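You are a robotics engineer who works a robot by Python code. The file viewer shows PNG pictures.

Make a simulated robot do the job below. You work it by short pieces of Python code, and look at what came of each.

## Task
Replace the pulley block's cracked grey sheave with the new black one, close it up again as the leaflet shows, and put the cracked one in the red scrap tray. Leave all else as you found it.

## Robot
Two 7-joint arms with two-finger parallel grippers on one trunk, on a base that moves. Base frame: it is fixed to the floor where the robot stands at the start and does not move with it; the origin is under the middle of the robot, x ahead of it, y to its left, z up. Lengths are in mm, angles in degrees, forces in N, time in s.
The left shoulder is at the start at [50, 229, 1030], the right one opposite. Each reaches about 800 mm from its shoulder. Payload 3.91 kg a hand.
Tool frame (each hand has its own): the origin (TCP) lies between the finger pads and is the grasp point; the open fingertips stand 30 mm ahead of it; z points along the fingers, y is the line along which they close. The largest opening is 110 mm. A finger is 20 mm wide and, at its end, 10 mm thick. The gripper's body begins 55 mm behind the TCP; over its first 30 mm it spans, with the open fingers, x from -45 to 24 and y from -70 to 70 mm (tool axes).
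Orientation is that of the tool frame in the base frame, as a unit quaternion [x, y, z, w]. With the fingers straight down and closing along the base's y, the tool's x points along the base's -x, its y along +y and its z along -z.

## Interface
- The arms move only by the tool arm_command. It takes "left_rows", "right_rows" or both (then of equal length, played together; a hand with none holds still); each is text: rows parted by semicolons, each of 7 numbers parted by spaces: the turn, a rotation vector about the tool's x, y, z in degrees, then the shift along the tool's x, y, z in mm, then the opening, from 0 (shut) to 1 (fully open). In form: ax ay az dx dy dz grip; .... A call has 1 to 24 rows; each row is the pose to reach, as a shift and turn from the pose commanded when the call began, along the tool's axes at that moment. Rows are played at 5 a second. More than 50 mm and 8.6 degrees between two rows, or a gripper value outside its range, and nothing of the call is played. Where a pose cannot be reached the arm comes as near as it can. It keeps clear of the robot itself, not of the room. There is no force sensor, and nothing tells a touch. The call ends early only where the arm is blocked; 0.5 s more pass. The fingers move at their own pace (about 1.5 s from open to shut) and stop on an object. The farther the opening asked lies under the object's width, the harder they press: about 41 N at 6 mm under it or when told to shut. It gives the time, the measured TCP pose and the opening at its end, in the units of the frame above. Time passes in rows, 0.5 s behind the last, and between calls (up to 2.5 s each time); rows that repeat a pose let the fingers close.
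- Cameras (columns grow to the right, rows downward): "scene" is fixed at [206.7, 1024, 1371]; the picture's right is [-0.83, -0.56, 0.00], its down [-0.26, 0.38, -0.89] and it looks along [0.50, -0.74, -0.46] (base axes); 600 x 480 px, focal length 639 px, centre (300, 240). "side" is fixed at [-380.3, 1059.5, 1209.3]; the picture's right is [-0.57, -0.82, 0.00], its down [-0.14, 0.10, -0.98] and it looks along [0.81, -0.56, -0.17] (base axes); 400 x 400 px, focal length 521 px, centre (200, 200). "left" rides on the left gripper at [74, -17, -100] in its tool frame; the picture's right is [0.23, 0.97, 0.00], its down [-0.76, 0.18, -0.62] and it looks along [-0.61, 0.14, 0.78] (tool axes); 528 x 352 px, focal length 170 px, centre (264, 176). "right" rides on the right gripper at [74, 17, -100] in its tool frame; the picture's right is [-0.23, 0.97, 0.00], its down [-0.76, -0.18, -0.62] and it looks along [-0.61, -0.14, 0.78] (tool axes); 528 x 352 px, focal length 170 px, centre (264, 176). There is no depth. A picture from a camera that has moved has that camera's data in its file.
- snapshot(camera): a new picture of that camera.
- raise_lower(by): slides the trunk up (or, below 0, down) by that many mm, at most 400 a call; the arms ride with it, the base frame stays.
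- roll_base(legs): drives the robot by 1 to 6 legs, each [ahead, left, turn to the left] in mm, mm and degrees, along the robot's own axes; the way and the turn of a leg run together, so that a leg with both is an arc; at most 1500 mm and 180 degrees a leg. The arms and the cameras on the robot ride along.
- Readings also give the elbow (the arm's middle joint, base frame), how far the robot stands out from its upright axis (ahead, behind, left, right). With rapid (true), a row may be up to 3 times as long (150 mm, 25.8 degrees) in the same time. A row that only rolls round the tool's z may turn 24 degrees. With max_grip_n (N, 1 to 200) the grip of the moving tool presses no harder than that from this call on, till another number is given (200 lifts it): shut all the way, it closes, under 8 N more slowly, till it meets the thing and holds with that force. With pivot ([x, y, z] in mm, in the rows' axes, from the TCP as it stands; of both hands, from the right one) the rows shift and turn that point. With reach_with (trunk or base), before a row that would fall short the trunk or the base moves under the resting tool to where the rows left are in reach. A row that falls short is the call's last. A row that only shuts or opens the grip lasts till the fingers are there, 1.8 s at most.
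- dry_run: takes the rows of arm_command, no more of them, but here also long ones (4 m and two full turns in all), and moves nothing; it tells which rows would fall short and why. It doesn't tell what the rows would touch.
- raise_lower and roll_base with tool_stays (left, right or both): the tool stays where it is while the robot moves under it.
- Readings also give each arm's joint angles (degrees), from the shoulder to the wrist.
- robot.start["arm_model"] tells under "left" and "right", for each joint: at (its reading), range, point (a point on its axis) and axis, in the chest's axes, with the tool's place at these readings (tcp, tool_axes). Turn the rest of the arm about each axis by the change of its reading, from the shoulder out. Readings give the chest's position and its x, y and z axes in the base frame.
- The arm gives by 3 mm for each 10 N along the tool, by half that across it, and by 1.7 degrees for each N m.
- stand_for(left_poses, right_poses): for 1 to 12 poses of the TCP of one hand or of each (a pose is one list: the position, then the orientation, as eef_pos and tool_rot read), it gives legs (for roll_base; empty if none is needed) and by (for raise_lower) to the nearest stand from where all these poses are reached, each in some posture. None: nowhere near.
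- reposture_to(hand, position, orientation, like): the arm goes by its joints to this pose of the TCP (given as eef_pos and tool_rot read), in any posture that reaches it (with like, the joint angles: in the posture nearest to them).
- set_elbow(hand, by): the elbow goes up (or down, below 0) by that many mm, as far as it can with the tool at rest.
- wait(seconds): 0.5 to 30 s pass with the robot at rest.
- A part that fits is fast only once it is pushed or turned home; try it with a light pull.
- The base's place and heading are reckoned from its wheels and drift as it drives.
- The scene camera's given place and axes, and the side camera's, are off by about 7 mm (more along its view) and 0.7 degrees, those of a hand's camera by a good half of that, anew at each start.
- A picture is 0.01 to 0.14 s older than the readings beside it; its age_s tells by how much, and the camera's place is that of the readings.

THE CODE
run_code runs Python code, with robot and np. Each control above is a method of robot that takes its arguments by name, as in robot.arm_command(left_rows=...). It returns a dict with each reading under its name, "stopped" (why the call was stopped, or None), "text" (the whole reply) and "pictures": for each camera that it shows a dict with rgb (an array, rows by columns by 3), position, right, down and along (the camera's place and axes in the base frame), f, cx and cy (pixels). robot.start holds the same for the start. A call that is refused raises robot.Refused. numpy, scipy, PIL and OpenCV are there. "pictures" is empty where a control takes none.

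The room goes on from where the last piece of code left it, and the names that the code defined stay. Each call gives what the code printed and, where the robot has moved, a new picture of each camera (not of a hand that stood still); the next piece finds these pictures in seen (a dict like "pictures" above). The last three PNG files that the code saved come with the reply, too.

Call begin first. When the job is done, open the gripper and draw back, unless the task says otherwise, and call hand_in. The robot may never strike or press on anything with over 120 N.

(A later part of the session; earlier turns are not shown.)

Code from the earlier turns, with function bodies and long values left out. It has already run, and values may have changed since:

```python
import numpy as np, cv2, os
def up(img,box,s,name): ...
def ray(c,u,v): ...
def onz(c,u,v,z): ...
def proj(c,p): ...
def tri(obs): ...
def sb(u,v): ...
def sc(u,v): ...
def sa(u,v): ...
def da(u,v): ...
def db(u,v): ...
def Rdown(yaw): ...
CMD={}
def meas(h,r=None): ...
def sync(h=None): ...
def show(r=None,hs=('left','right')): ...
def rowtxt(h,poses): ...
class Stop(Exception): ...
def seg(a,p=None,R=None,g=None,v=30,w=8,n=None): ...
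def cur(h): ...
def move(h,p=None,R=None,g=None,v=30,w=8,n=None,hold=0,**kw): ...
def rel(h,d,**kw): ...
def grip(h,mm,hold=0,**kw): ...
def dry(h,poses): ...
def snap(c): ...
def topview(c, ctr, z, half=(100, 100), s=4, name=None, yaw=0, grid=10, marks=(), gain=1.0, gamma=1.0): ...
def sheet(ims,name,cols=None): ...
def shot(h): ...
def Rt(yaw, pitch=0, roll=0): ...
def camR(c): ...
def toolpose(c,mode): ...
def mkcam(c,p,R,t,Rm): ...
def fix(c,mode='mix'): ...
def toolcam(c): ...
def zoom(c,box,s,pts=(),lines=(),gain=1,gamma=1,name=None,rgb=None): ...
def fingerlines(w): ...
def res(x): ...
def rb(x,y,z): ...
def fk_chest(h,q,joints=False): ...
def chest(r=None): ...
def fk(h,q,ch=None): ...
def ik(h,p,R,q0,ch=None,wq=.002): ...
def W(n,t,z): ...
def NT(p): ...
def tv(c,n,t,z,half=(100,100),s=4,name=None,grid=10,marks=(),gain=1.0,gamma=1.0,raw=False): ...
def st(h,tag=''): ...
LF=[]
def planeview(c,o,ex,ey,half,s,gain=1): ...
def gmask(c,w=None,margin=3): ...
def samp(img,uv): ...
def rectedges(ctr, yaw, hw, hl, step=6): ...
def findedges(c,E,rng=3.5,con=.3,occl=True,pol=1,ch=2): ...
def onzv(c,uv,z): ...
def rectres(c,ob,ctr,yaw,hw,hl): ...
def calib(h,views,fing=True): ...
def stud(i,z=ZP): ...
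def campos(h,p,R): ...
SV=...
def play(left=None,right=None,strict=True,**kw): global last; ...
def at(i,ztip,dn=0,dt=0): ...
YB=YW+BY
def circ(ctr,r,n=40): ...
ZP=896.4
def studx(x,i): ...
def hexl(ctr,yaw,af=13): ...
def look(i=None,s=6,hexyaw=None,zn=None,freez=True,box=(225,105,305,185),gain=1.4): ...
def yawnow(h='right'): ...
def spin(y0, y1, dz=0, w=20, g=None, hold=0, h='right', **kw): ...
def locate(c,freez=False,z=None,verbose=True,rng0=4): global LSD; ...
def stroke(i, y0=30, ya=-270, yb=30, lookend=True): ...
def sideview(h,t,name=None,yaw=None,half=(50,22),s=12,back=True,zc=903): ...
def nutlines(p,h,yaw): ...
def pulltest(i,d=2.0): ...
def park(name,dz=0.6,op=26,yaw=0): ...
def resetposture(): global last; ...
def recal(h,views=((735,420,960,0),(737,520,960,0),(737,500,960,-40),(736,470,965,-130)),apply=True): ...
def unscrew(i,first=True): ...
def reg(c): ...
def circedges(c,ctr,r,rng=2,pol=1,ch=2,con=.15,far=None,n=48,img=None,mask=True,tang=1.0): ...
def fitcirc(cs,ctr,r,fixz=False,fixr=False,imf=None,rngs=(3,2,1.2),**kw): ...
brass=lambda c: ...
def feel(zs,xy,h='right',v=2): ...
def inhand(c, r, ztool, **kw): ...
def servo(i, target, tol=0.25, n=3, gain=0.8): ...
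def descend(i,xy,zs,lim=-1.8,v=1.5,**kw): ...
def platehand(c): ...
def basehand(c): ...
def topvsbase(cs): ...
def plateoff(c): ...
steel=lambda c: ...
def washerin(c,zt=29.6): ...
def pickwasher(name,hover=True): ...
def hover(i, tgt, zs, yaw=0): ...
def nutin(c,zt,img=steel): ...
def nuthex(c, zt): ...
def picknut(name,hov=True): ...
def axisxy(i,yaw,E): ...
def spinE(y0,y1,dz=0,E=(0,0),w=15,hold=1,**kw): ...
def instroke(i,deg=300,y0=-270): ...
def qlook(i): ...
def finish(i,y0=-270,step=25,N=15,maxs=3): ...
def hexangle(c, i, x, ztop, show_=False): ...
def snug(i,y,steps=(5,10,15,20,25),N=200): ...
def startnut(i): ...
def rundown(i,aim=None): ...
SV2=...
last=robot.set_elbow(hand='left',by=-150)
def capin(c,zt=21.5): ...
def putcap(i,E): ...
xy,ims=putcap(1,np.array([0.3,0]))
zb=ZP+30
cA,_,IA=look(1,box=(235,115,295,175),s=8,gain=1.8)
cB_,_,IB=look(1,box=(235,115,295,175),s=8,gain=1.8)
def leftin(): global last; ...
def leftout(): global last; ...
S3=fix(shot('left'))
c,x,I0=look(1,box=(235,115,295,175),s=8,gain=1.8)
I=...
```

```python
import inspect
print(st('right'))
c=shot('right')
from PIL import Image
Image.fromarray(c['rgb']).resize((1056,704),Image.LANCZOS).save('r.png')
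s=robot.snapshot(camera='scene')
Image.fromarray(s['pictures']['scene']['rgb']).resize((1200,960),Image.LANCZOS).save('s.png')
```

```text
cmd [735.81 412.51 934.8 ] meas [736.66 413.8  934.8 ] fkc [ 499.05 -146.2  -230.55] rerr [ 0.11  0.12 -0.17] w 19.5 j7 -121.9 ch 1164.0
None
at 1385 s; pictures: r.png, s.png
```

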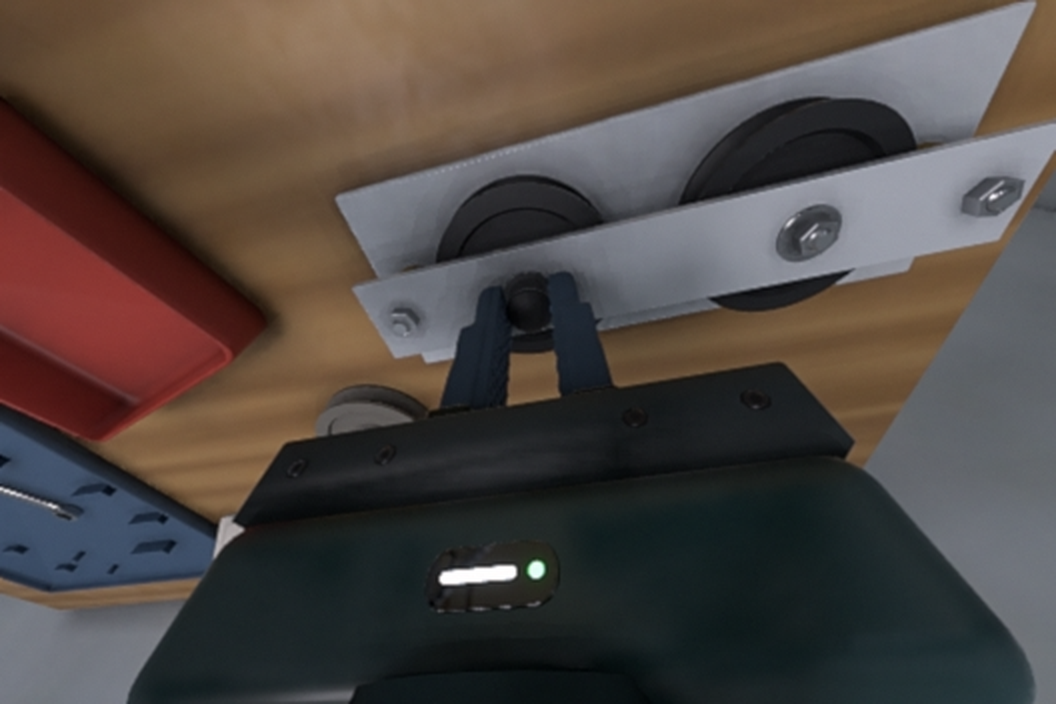

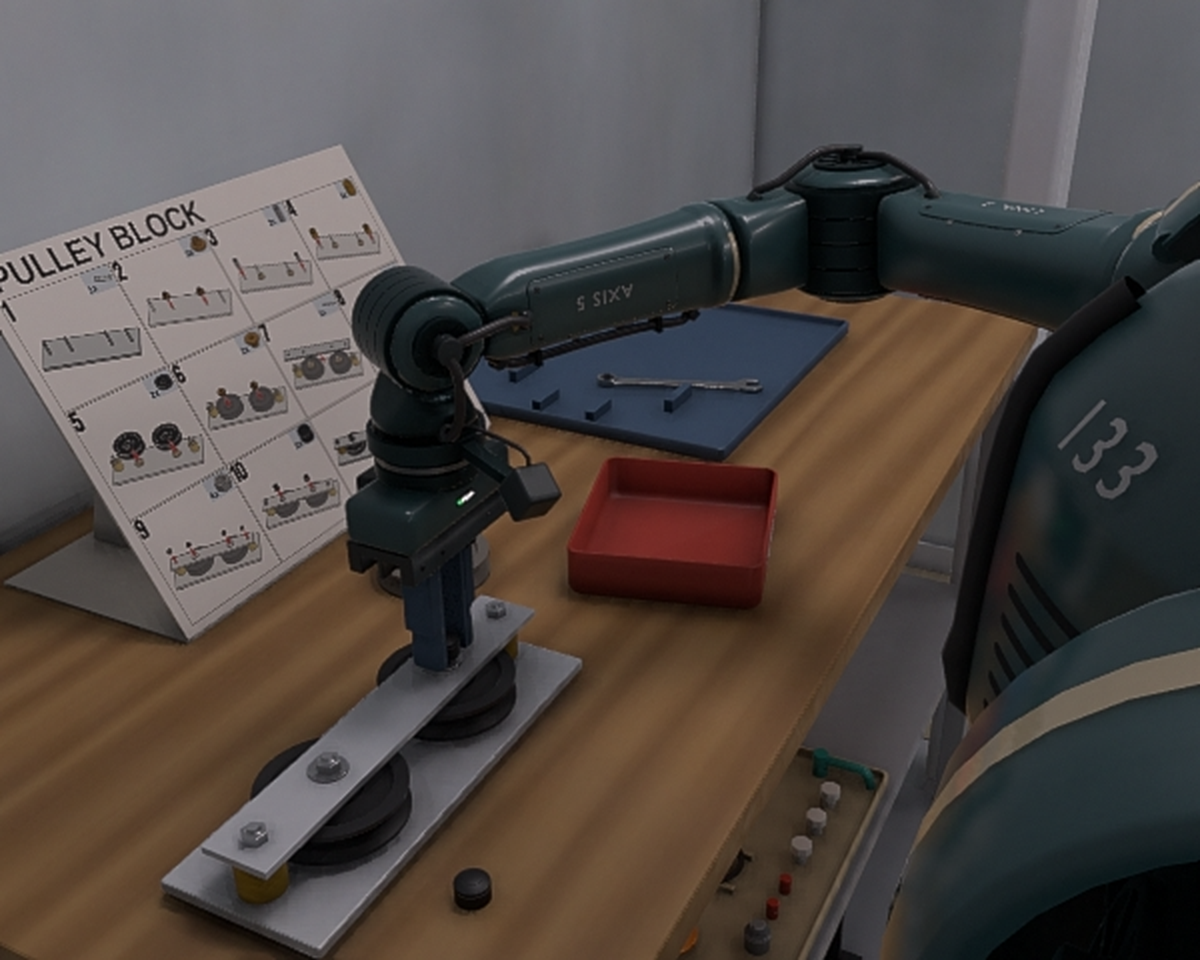

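```python
import cv2
def capshift(c0,c1,box=(254,134,275,168)):
    # subpixel shift of the cap patch
    x0,y0,x1,y1=box
    a=cv2.cvtColor(c0['rgb'],cv2.COLOR_RGB2GRAY).astype(np.float32)
    b=cv2.cvtColor(c1['rgb'],cv2.COLOR_RGB2GRAY).astype(np.float32)
    return a[y0:y1,x0:x1],b[y0:y1,x0:x1]
move('right',at(1,ZP+7.0),v=3,hold=2)
cA,xA,IA=look(1,s=8,box=(235,120,295,180),gain=2.2)
grip('right',26,hold=4)
cB,xB,IB=look(1,s=8,box=(235,120,295,180),gain=2.2)
st('right')
sheet([IA,IB],'a.png')
```

```text
plate [ 0.24 -1.    0.84 -0.06] stud-cmd (n,t) [ 0.18 -1.  ] tip over plate 6.16 w 19.5 j7 -121.9 rerr [ 0.11  0.12 -0.17]
  plate [ 0.15 -0.44  0.56 -0.05] stud-cmd (n,t) [ 0.1  -0.44] tip over plate 6.44 w 25.9 j7 -121.9 rerr [ 0.11  0.12 -0.17]
 cmd [735.81 412.51 933.4 ] meas [735.7  412.73 931.9 ] fkc [ 499.   -146.25 -232.42] rerr [ 0.11  0.12 -0.17] w 25.9 j7 -121.9 ch 1164.3
at 1388 s; pictures: scene, right, side, a.png
```

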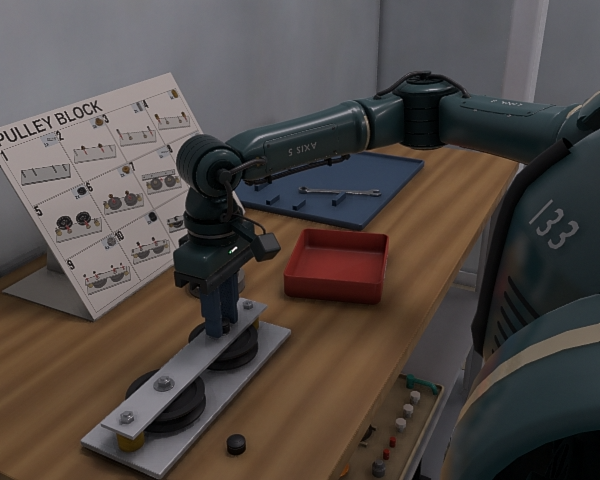

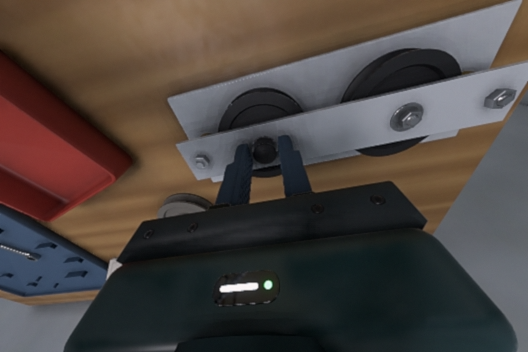

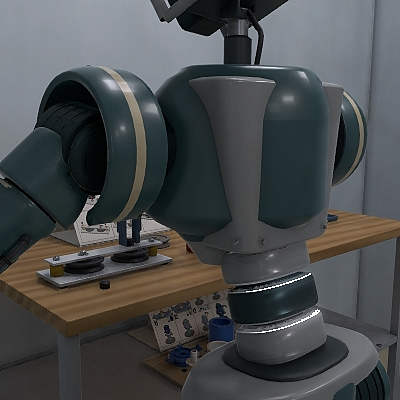

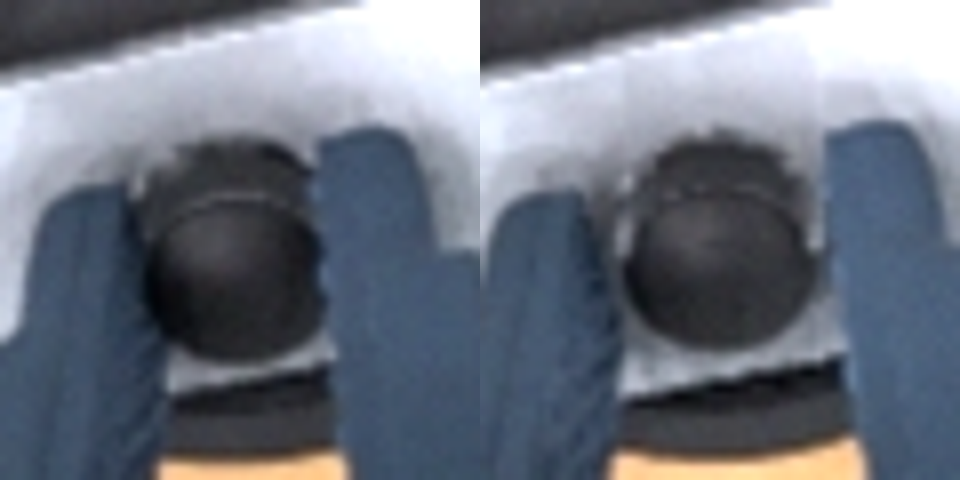

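```python
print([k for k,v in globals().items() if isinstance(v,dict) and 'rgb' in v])
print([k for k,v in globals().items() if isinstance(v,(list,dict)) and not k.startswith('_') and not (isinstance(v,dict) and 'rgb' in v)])
move('right',at(1,ZP+5.3),v=3,hold=1)
grip('right',10,hold=3)
c0,x0,I0=look(1,s=8,box=(235,120,295,180),gain=2.2)
move('right',at(1,ZP+22),v=8,hold=1)
move('right',at(1,ZP+22),Rt(YB-14.7),hold=2)
c1,x1,I1=look(1,s=8,box=(235,110,295,170),gain=2.2)
st('right')
sheet([I0,I1],'a.png')
```

```text
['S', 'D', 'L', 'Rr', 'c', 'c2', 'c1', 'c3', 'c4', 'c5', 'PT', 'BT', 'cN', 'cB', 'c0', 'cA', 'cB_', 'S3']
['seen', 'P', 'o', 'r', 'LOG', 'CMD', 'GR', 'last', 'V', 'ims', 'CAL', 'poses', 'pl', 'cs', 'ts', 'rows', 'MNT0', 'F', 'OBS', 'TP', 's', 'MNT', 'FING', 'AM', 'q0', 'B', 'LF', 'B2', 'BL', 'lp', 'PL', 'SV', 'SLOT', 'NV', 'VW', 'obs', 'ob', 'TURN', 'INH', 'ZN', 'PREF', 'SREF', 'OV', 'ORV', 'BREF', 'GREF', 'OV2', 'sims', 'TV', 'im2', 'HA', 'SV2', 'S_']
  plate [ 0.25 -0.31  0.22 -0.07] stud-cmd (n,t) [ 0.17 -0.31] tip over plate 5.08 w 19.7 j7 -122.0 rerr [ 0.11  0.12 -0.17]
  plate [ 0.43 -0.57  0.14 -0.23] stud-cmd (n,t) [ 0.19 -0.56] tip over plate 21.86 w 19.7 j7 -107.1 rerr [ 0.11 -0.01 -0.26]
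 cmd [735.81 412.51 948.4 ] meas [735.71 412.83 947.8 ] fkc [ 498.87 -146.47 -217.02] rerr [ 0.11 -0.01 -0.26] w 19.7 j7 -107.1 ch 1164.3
at 1391 s; pictures: scene, right, side, a.png
```

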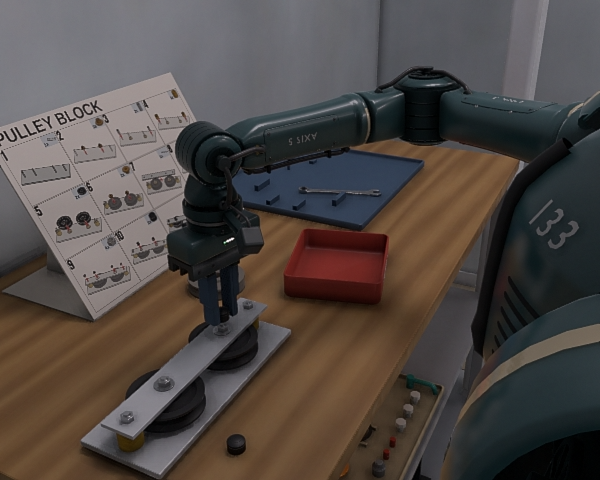

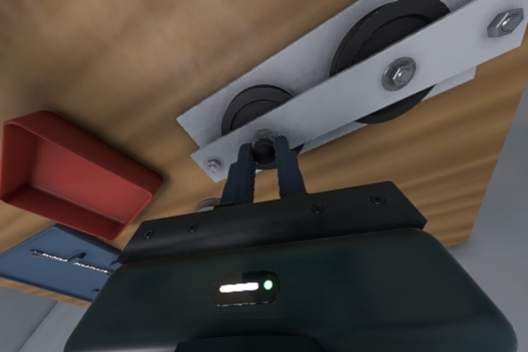

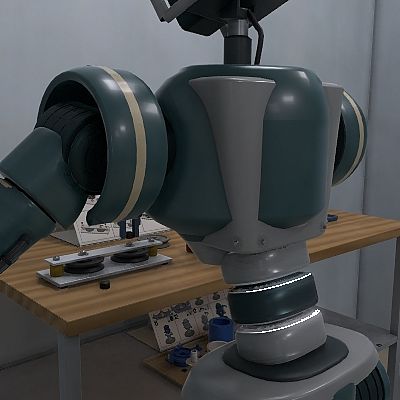

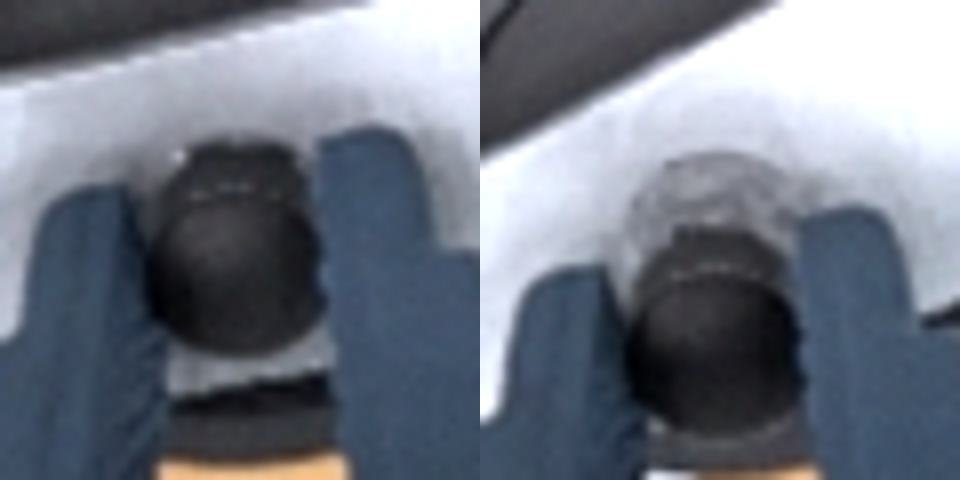

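```python
ims=[]
for z in [16,14,13,12,11,10,9,8,7,6,5]:
    move('right',at(1,ZP+z)+ (W(0,0,0)*0),v=3,hold=2)
    print(z,end=' ')
    c,x,I=look(1,s=4,box=(235,115,295,175),gain=2.2)
    ims.append(I)
    if x[2]-ZP<-1.8: break
sheet(ims,'a.png',cols=6)
```

```text
16   plate [ 0.35  0.08  1.22 -0.14] stud-cmd (n,t) [0.2  0.09] tip over plate 14.78 w 19.7 j7 -107.2 rerr [ 0.01  0.11 -0.26]
14   plate [ 0.21 -0.1   1.39 -0.08] stud-cmd (n,t) [ 0.12 -0.1 ] tip over plate 12.61 w 19.7 j7 -107.3 rerr [ 0.    0.   -0.26]
13   plate [ 0.29 -0.32  0.22 -0.08] stud-cmd (n,t) [ 0.2  -0.32] tip over plate 12.78 w 19.7 j7 -107.3 rerr [ 0.    0.   -0.26]
12   plate [ 0.47  0.12  0.46 -0.22] stud-cmd (n,t) [0.23 0.12] tip over plate 11.54 w 19.7 j7 -107.3 rerr [ 0.    0.   -0.26]
11   plate [ 0.23 -0.01  0.44 -0.06] stud-cmd (n,t) [ 0.16 -0.01] tip over plate 10.56 w 19.7 j7 -107.3 rerr [ 0.    0.   -0.26]
10   plate [ 0.24  0.09  0.54 -0.15] stud-cmd (n,t) [0.09 0.09] tip over plate 9.46 w 19.7 j7 -107.3 rerr [ 0.    0.   -0.26]
9   plate [ 0.28 -0.08  0.56 -0.18] stud-cmd (n,t) [ 0.09 -0.08] tip over plate 8.44 w 19.7 j7 -107.3 rerr [ 0.    0.   -0.26]
8   plate [ 0.31 -0.54  0.46 -0.13] stud-cmd (n,t) [ 0.17 -0.54] tip over plate 7.54 w 19.7 j7 -107.3 rerr [ 0.    0.   -0.26]
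7   plate [ 0.27 -0.17  0.58 -0.11] stud-cmd (n,t) [ 0.15 -0.17] tip over plate 6.42 w 19.7 j7 -107.3 rerr [ 0.    0.   -0.26]
6   plate [ 0.26 -0.23 -0.3  -0.12] stud-cmd (n,t) [ 0.14 -0.22] tip over plate 6.30 w 19.7 j7 -107.3 rerr [ 0.    0.   -0.26]
5   plate [ 0.34  0.12 -0.16 -0.13] stud-cmd (n,t) [0.21 0.13] tip over plate 5.16 w 19.7 j7 -107.3 rerr [ 0.    0.   -0.26]
at 1399 s; pictures: scene, right, side, a.png
```

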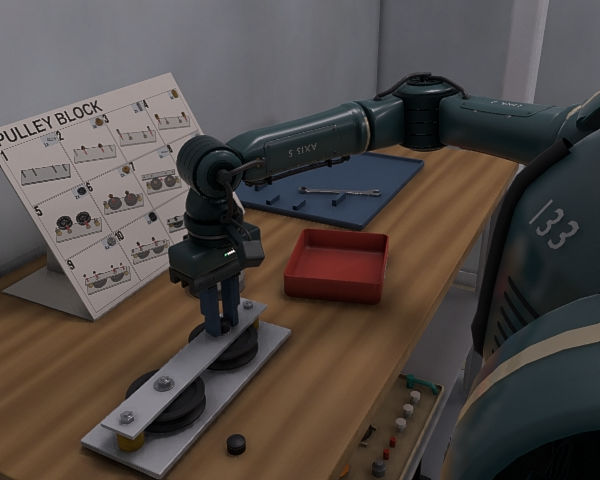

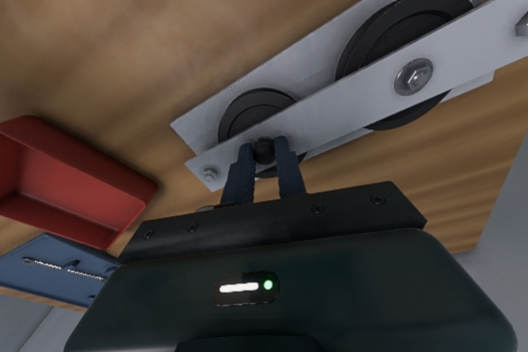

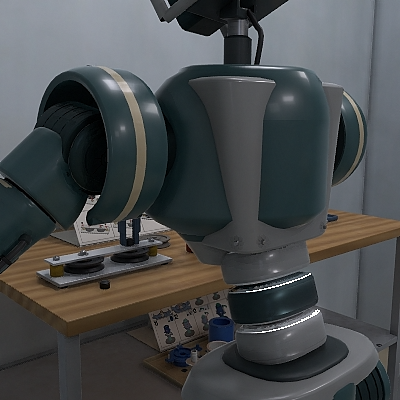

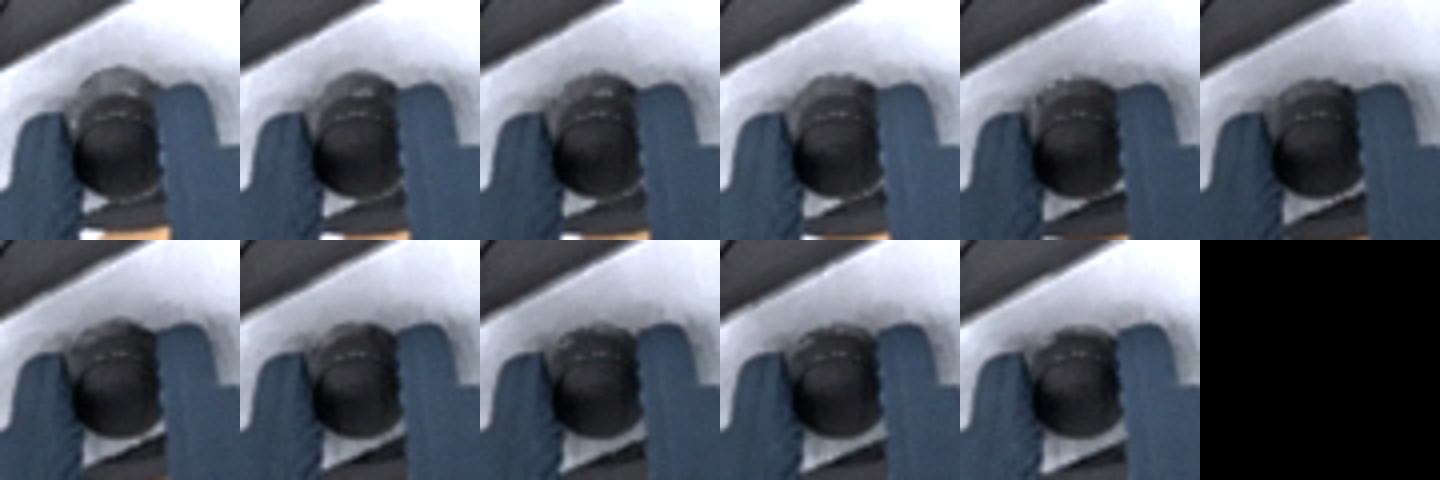

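```python
ims=[]
for z in [4,3,2,4,5,6,7,8,9]:
    move('right',at(1,ZP+z),v=3,hold=2)
    print(z,end=' ')
    c,x,I=look(1,s=4,box=(235,115,295,175),gain=2.2)
    ims.append(I)
sheet(ims,'a.png',cols=5)
```

```text
4   plate [ 0.6  -0.57 -0.78 -0.14] stud-cmd (n,t) [ 0.46 -0.57] tip over plate 4.78 w 19.7 j7 -107.3 rerr [ 0.    0.   -0.26]
3   plate [ 0.61 -0.52 -1.77 -0.14] stud-cmd (n,t) [ 0.46 -0.52] tip over plate 4.77 w 19.7 j7 -107.3 rerr [ 0.    0.   -0.26]
2   plate [ 0.61 -0.54 -2.76 -0.14] stud-cmd (n,t) [ 0.47 -0.54] tip over plate 4.76 w 19.7 j7 -107.3 rerr [ 0.    0.   -0.26]
4   plate [ 0.62 -0.56 -0.78 -0.14] stud-cmd (n,t) [ 0.47 -0.56] tip over plate 4.78 w 19.7 j7 -107.2 rerr [ 0.    0.   -0.26]
5   plate [ 0.69 -0.54  0.21 -0.15] stud-cmd (n,t) [ 0.53 -0.53] tip over plate 4.79 w 19.7 j7 -107.2 rerr [ 0.    0.   -0.26]
6   plate [ 0.23  0.08  0.06 -0.11] stud-cmd (n,t) [0.11 0.08] tip over plate 5.94 w 19.7 j7 -107.3 rerr [ 0.01  0.11 -0.26]
7   plate [ 0.69 -0.39  0.47 -0.19] stud-cmd (n,t) [ 0.49 -0.39] tip over plate 6.53 w 19.7 j7 -107.2 rerr [ 0.    0.   -0.26]
8   plate [ 0.62 -0.49  0.96 -0.19] stud-cmd (n,t) [ 0.42 -0.48] tip over plate 7.04 w 19.7 j7 -107.2 rerr [ 0.    0.   -0.26]
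9   plate [ 0.55 -0.73  0.79 -0.12] stud-cmd (n,t) [ 0.42 -0.73] tip over plate 8.21 w 19.7 j7 -107.2 rerr [ 0.    0.   -0.26]
at 1405 s; pictures: scene, side, a.png
```

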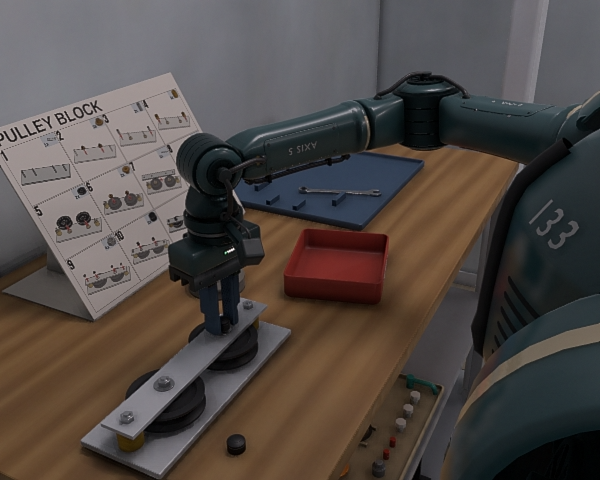

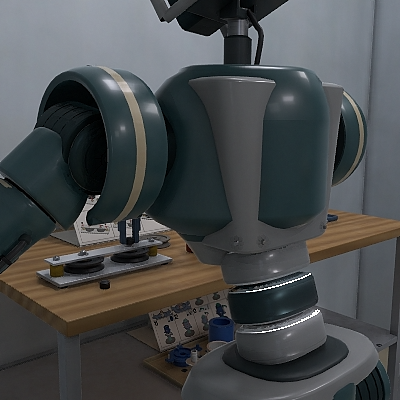

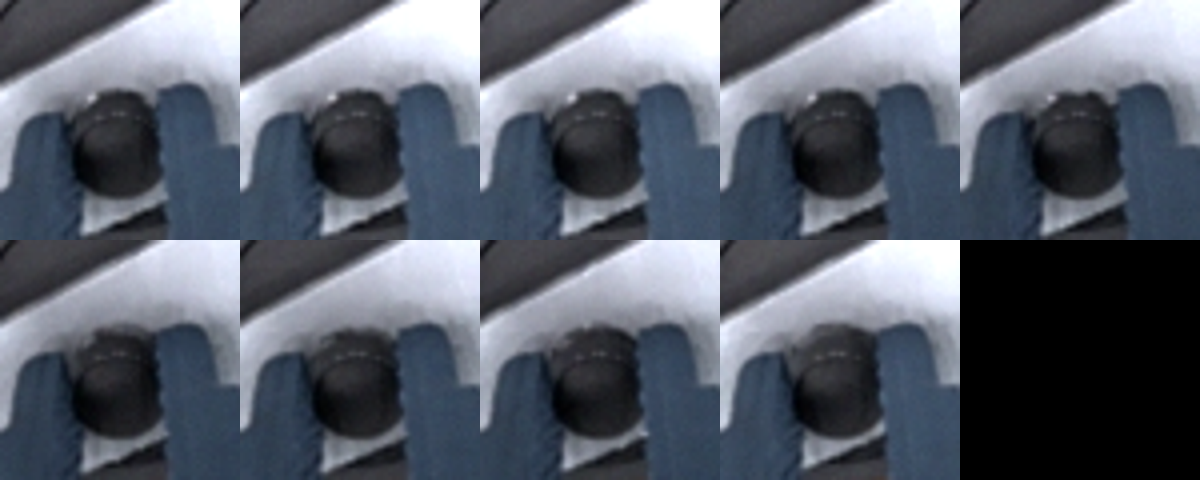

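```python
move('right',at(1,ZP+5),v=3,hold=1)
grip('right',30,hold=3)
move('right',at(1,ZP+60),Rt(YB),v=30,hold=1)
def desc(v):
    if isinstance(v,dict) and 'rgb' in v: return 'pic%s@%s'%(v['rgb'].shape[:2],np.round(NT(np.array(v['position'])),0))
    if isinstance(v,dict): return {k:desc(x) for k,x in v.items()}
    if isinstance(v,(list,tuple)): return [desc(x) for x in v[:12]]
    return type(v).__name__
for k in ['LF','SV','SV2','NV','VW','OV','ORV','OV2','TV','V','B','B2','BL','PL']:
    print(k,desc(globals()[k]))
```

```text
LF ['pic(352, 528)@[ 827.  367. 1025.]', 'pic(352, 528)@[ 827.  257. 1025.]', 'pic(352, 528)@[ 827.  137. 1025.]']
SV ['pic(352, 528)@[645. 561. 940.]', 'pic(352, 528)@[646. 418. 940.]']
SV2 ['pic(352, 528)@[645. 561. 940.]', 'pic(352, 528)@[646. 417. 940.]']
NV [['int', 'pic(352, 528)@[ 719.  604. 1047.]'], ['int', 'pic(352, 528)@[ 718.  541. 1047.]'], ['int', 'pic(352, 528)@[ 716.  421. 1047.]'], ['int', 'pic(352, 528)@[ 715.  358. 1047.]']]
VW ['pic(352, 528)@[ 660.  377. 1079.]', 'pic(352, 528)@[ 660.  458. 1079.]', 'pic(352, 528)@[ 663.  547. 1079.]', 'pic(352, 528)@[ 665.  607. 1080.]', 'pic(352, 528)@[ 661.  369. 1060.]', 'pic(352, 528)@[ 698.  467. 1069.]', 'pic(352, 528)@[ 753.  475. 1069.]', 'pic(352, 528)@[ 802.  437. 1069.]', 'pic(352, 528)@[ 811.  452. 1069.]', 'pic(352, 528)@[ 804.  582. 1069.]', 'pic(352, 528)@[ 755.  620. 1070.]', 'pic(352, 528)@[ 690.  620. 1066.]']
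OV ['pic(352, 528)@[ 716.  424. 1059.]', 'pic(352, 528)@[ 662.  432. 1054.]', 'pic(352, 528)@[636. 432. 997.]', 'pic(352, 528)@[ 662.  549. 1060.]']
ORV ['pic(352, 528)@[ 715.  425. 1059.]', 'pic(352, 528)@[ 661.  432. 1054.]', 'pic(352, 528)@[636. 433. 997.]', 'pic(352, 528)@[ 663.  549. 1059.]']
OV2 ['pic(352, 528)@[ 716.  437. 1064.]', 'pic(352, 528)@[ 661.  489. 1059.]', 'pic(352, 528)@[ 633.  490. 1011.]']
TV ['pic(352, 528)@[ 811.  451. 1069.]', 'pic(352, 528)@[ 664.  549. 1070.]', 'pic(352, 528)@[ 661.  459. 1069.]', 'pic(352, 528)@[ 710.  489. 1060.]']
V ['pic(352, 528)@[ 713. -225. 1110.]', 'pic(352, 528)@[ 724. -288. 1080.]', 'pic(352, 528)@[ 766. -290. 1052.]']
B ['pic(352, 528)@[ 662.  379. 1074.]', 'pic(352, 528)@[ 662.  458. 1074.]', 'pic(352, 528)@[ 665.  548. 1075.]', 'pic(352, 528)@[ 668.  608. 1074.]']
B2 ['pic(352, 528)@[ 661.  368. 1054.]', 'pic(352, 528)@[ 699.  467. 1062.]', 'pic(352, 528)@[ 753.  475. 1065.]', 'pic(352, 528)@[ 802.  437. 1065.]', 'pic(352, 528)@[ 810.  453. 1063.]', 'pic(352, 528)@[ 804.  582. 1064.]', 'pic(352, 528)@[ 755.  618. 1064.]', 'pic(352, 528)@[ 692.  619. 1062.]', 'pic(352, 528)@[ 663.  541. 1064.]']
BL ['pic(352, 528)@[ 656.  561. 1073.]', 'pic(352, 528)@[ 662.  482. 1064.]', 'pic(352, 528)@[ 666.  496. 1065.]', 'pic(352, 528)@[ 601.  452. 1019.]', 'pic(352, 528)@[ 693.  437. 1064.]', 'pic(352, 528)@[ 753.  467. 1065.]', 'pic(352, 528)@[ 802.  463. 1065.]', 'pic(352, 528)@[ 809.  498. 1064.]', 'pic(352, 528)@[ 779.  542. 1064.]', 'pic(352, 528)@[ 799.  437. 1108.]', 'pic(352, 528)@[ 693.  418. 1110.]', 'pic(352, 528)@[ 639.  462. 1087.]']
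PL {}
at 1408 s; pictures: scene, right, side
```

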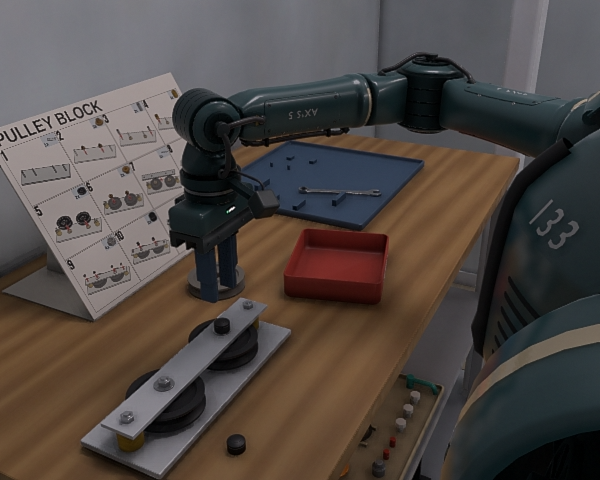

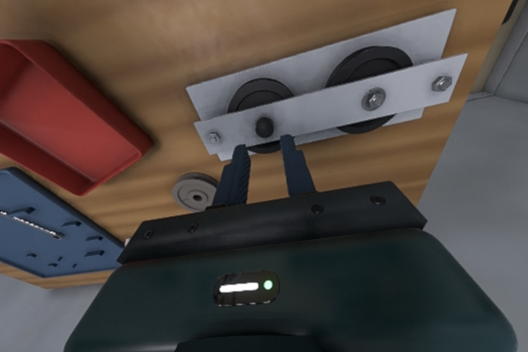

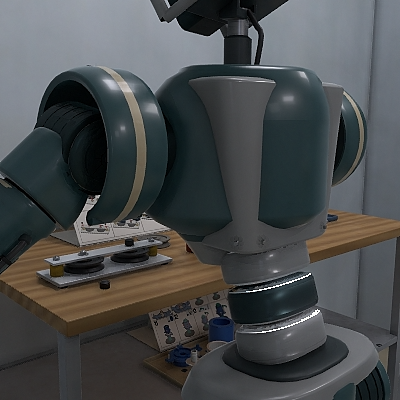

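```python
move('right',W(690,170,1020),Rt(YB),v=120,hold=1)
leftin()
move('left',W(765,400,968),Rt(-8,68),v=60,hold=3)
cS=shot('left')
print(NT(np.array(cS['position'])))
def big(c,box,s,gain=1.6,rot=True):
    x0,y0,x1,y1=box
    a=np.clip(c['rgb'][y0:y1,x0:x1].astype(float)*gain,0,255).astype(np.uint8)
    return Image.fromarray(a).resize(((x1-x0)*s,(y1-y0)*s),Image.BICUBIC)
Image.fromarray(np.vstack([SV[1]['rgb'],cS['rgb']])).resize((1056,1408),Image.LANCZOS).save('a.png')
Image.fromarray(np.vstack([LF[0]['rgb'],LF[1]['rgb']])).resize((1056,1408),Image.LANCZOS).save('b.png')
```

```text
Traceback (most recent call last):
  File "code108", line 2, in <module>
    move('right',W(690,170,1020),Rt(YB),v=120,hold=1)
    ~~~~^^^^^^^^^^^^^^^^^^^^^^^^^^^^^^^^^^^^^^^^^^^^^
  File "code6", line 57, in move
    return play(**{h:s},**kw)
  File "code34", line 9, in play
    r=robot.arm_command(**a,**kw);last=r
Refused: row 1 steps farther than a row can; nothing moved
at 1408 s; pictures: scene, side
```

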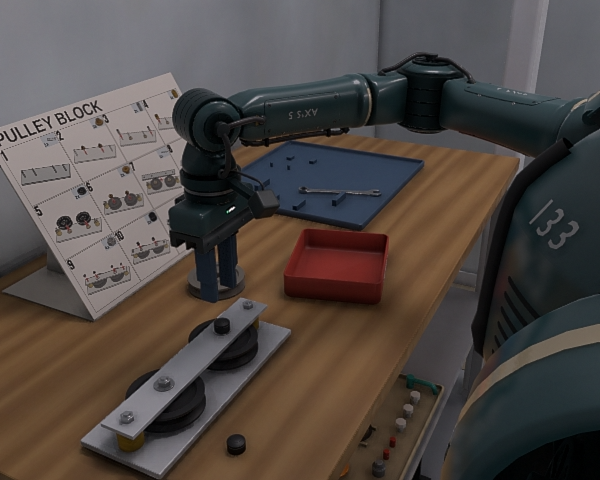

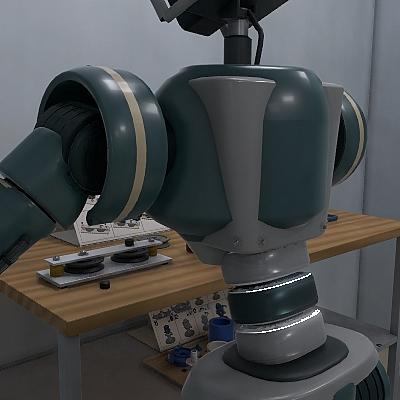

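```python
st('right')
p,Rm=CMD['right'][0],CMD['right'][1]
assert abs(NT(p)[1]-412.5)<2
move('right',W(690,170,1020),Rt(YB),v=30,hold=1)
leftin()
move('left',W(765,400,968),Rt(-8,68),v=20,hold=3)
cS=shot('left')
print(NT(np.array(cS['position'])))
def big(c,box,s,gain=1.6,rot=True):
    x0,y0,x1,y1=box
    a=np.clip(c['rgb'][y0:y1,x0:x1].astype(float)*gain,0,255).astype(np.uint8)
    return Image.fromarray(a).resize(((x1-x0)*s,(y1-y0)*s),Image.BICUBIC)
Image.fromarray(np.vstack([SV[1]['rgb'],cS['rgb']])).resize((1056,1408),Image.LANCZOS).save('a.png')
Image.fromarray(np.vstack([LF[0]['rgb'],LF[1]['rgb']])).resize((1056,1408),Image.LANCZOS).save('b.png')
```

```text
cmd [735.81 412.51 986.4 ] meas [735.47 413.26 986.  ] fkc [ 498.67 -146.77 -179.4 ] rerr [ 0.12 -0.11 -0.28] w 29.6 j7 -121.5 ch 1164.3
[644.21 415.59 939.1 ]
at 1419 s; pictures: scene, right, left, side, a.png, b.png
```

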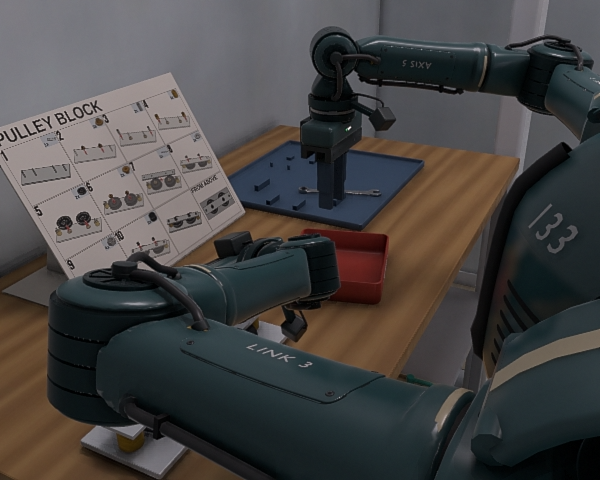

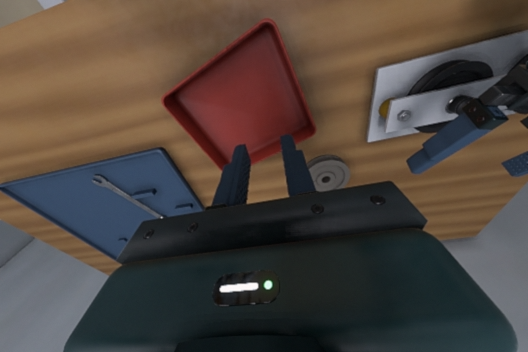

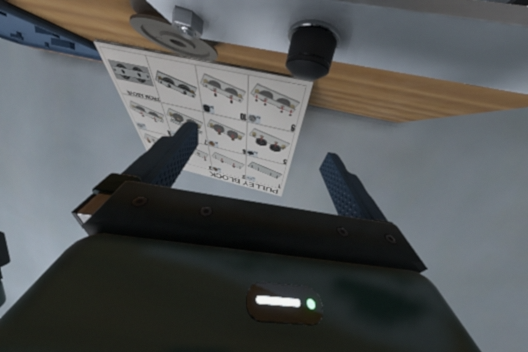

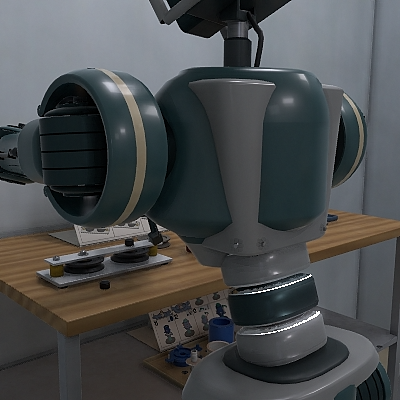

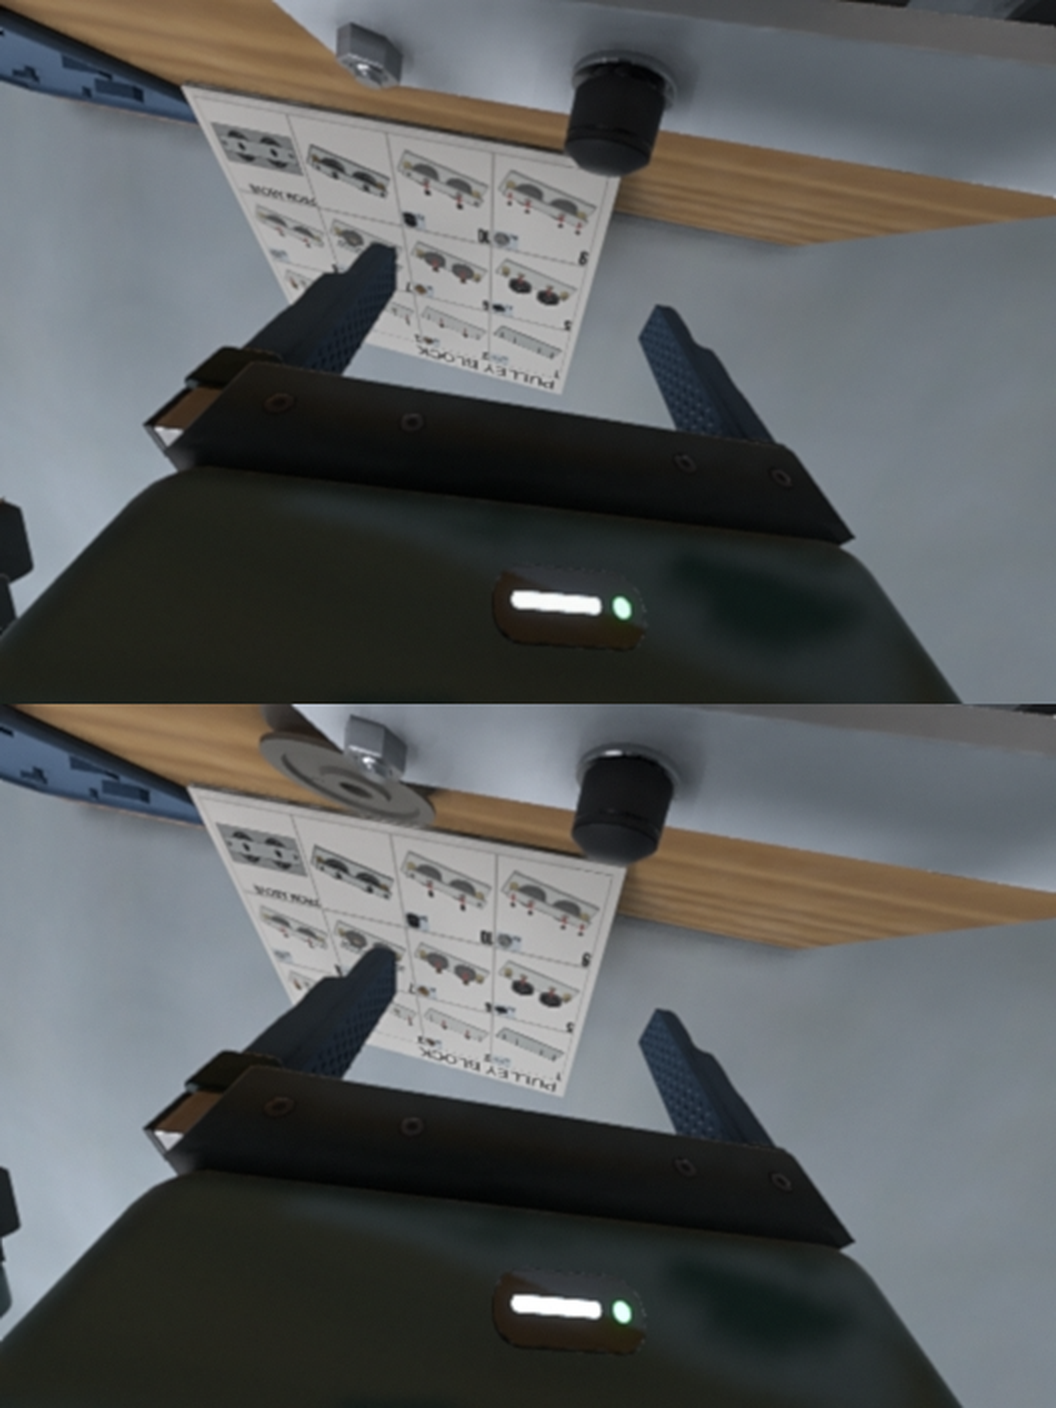

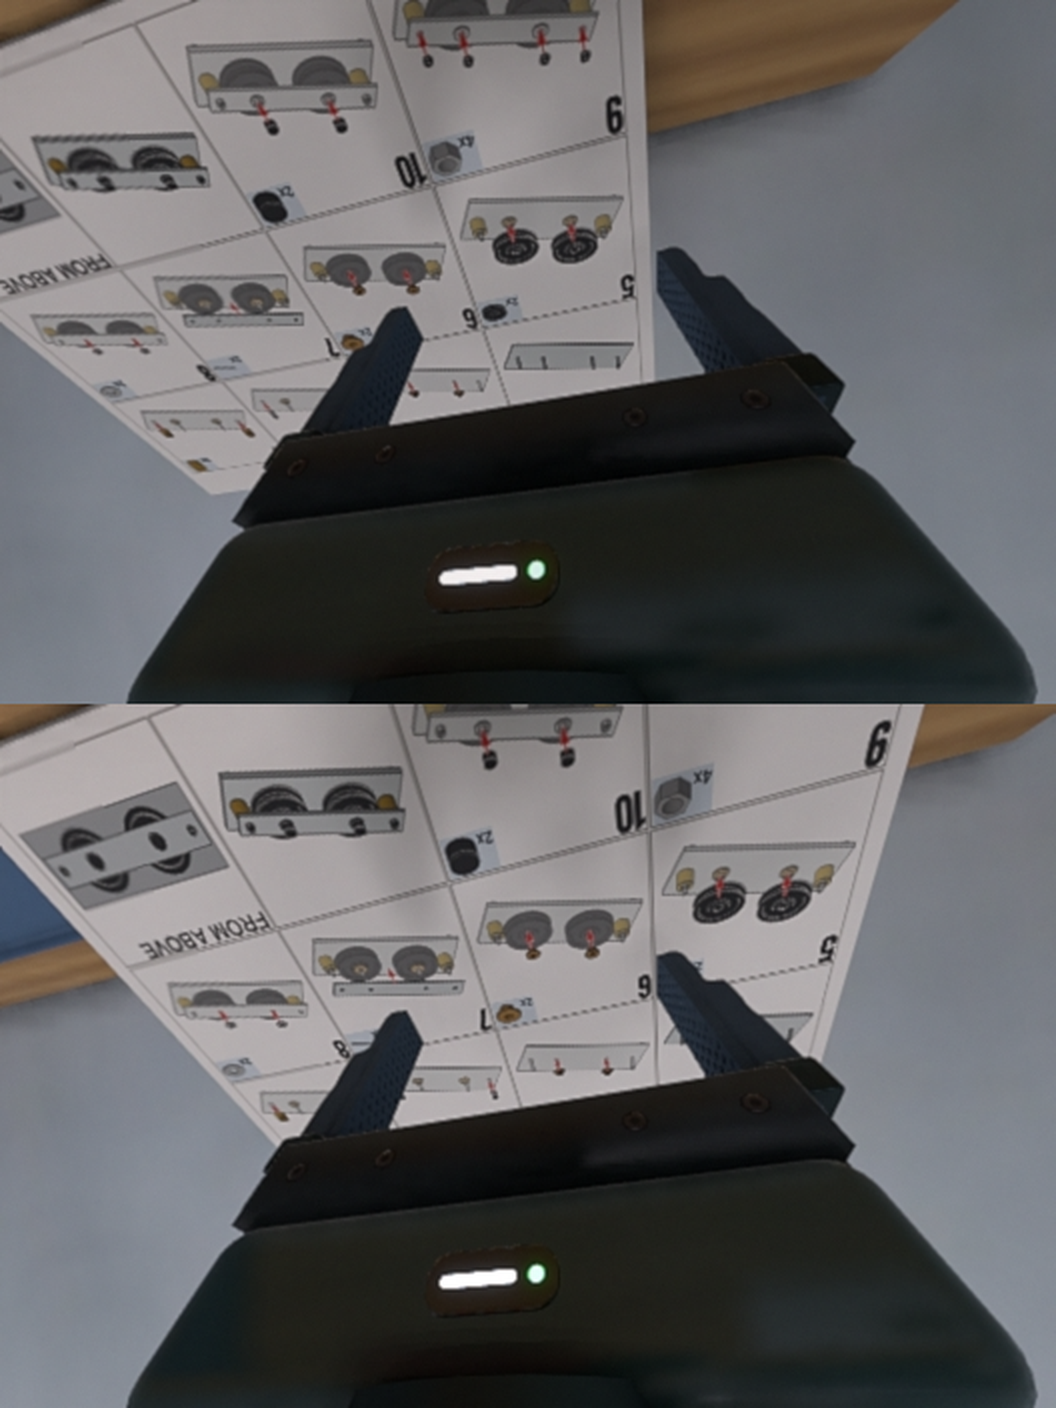

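```python
def bigr(c,box,s,gain=1.6,gamma=0.8):
    x0,y0,x1,y1=box
    a=np.clip(255*(c['rgb'][y0:y1,x0:x1].astype(float)/255*gain)**gamma,0,255).astype(np.uint8)
    return Image.fromarray(a).resize(((x1-x0)*s,(y1-y0)*s),Image.BICUBIC).rotate(180)
sheet([bigr(SV[1],(275,17,345,97),9),bigr(cS,(279,10,349,90),9)],'a.png')
print(SV[1]['position'],cS['position'])
```

```text
[581.46 503.46 940.43] [580.1 501.2 939.1]
at 1419 s; pictures: a.png
```

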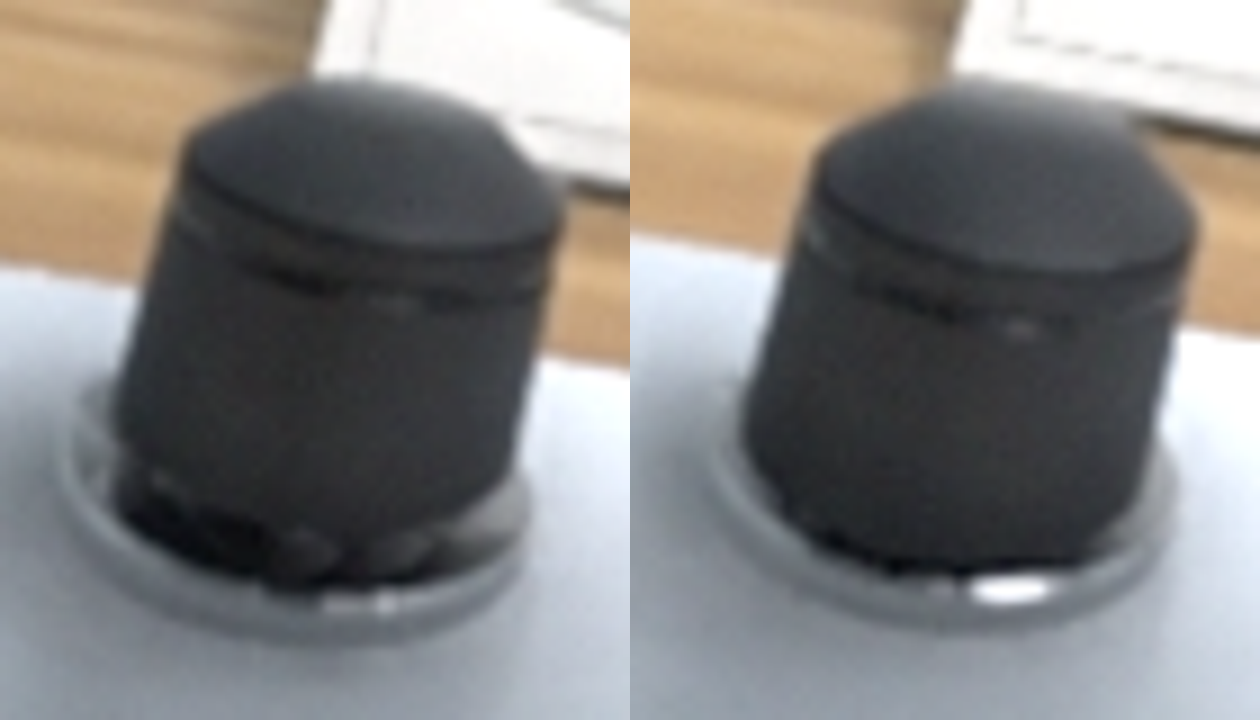

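```python
leftout()
move('right',at(1,ZP+60),Rt(YB),v=30,hold=1)
move('right',at(1,ZP+22),v=12,hold=2)
c,x,I0=look(1,s=8,box=(235,110,295,170),gain=2.2)
move('right',at(1,ZP+5.3),v=4,hold=2)
c,x,I1=look(1,s=8,box=(235,120,295,180),gain=2.2)
grip('right',10,hold=3)
c,x,I2=look(1,s=8,box=(235,120,295,180),gain=2.2)
sheet([I0,I1,I2],'a.png')
```

```text
plate [-0.32  0.58 -0.24 -0.07] stud-cmd (n,t) [-0.39  0.59] tip over plate 22.24 w 29.6 j7 -122.2 rerr [0.   0.   0.06]
  plate [-0.13 -0.33  0.5  -0.09] stud-cmd (n,t) [-0.23 -0.33] tip over plate 4.80 w 29.6 j7 -122.2 rerr [0.   0.   0.06]
  plate [-0.1  -0.32  0.5  -0.09] stud-cmd (n,t) [-0.19 -0.32] tip over plate 4.80 w 19.9 j7 -122.2 rerr [0.   0.   0.06]
at 1434 s; pictures: scene, right, left, side, a.png
```

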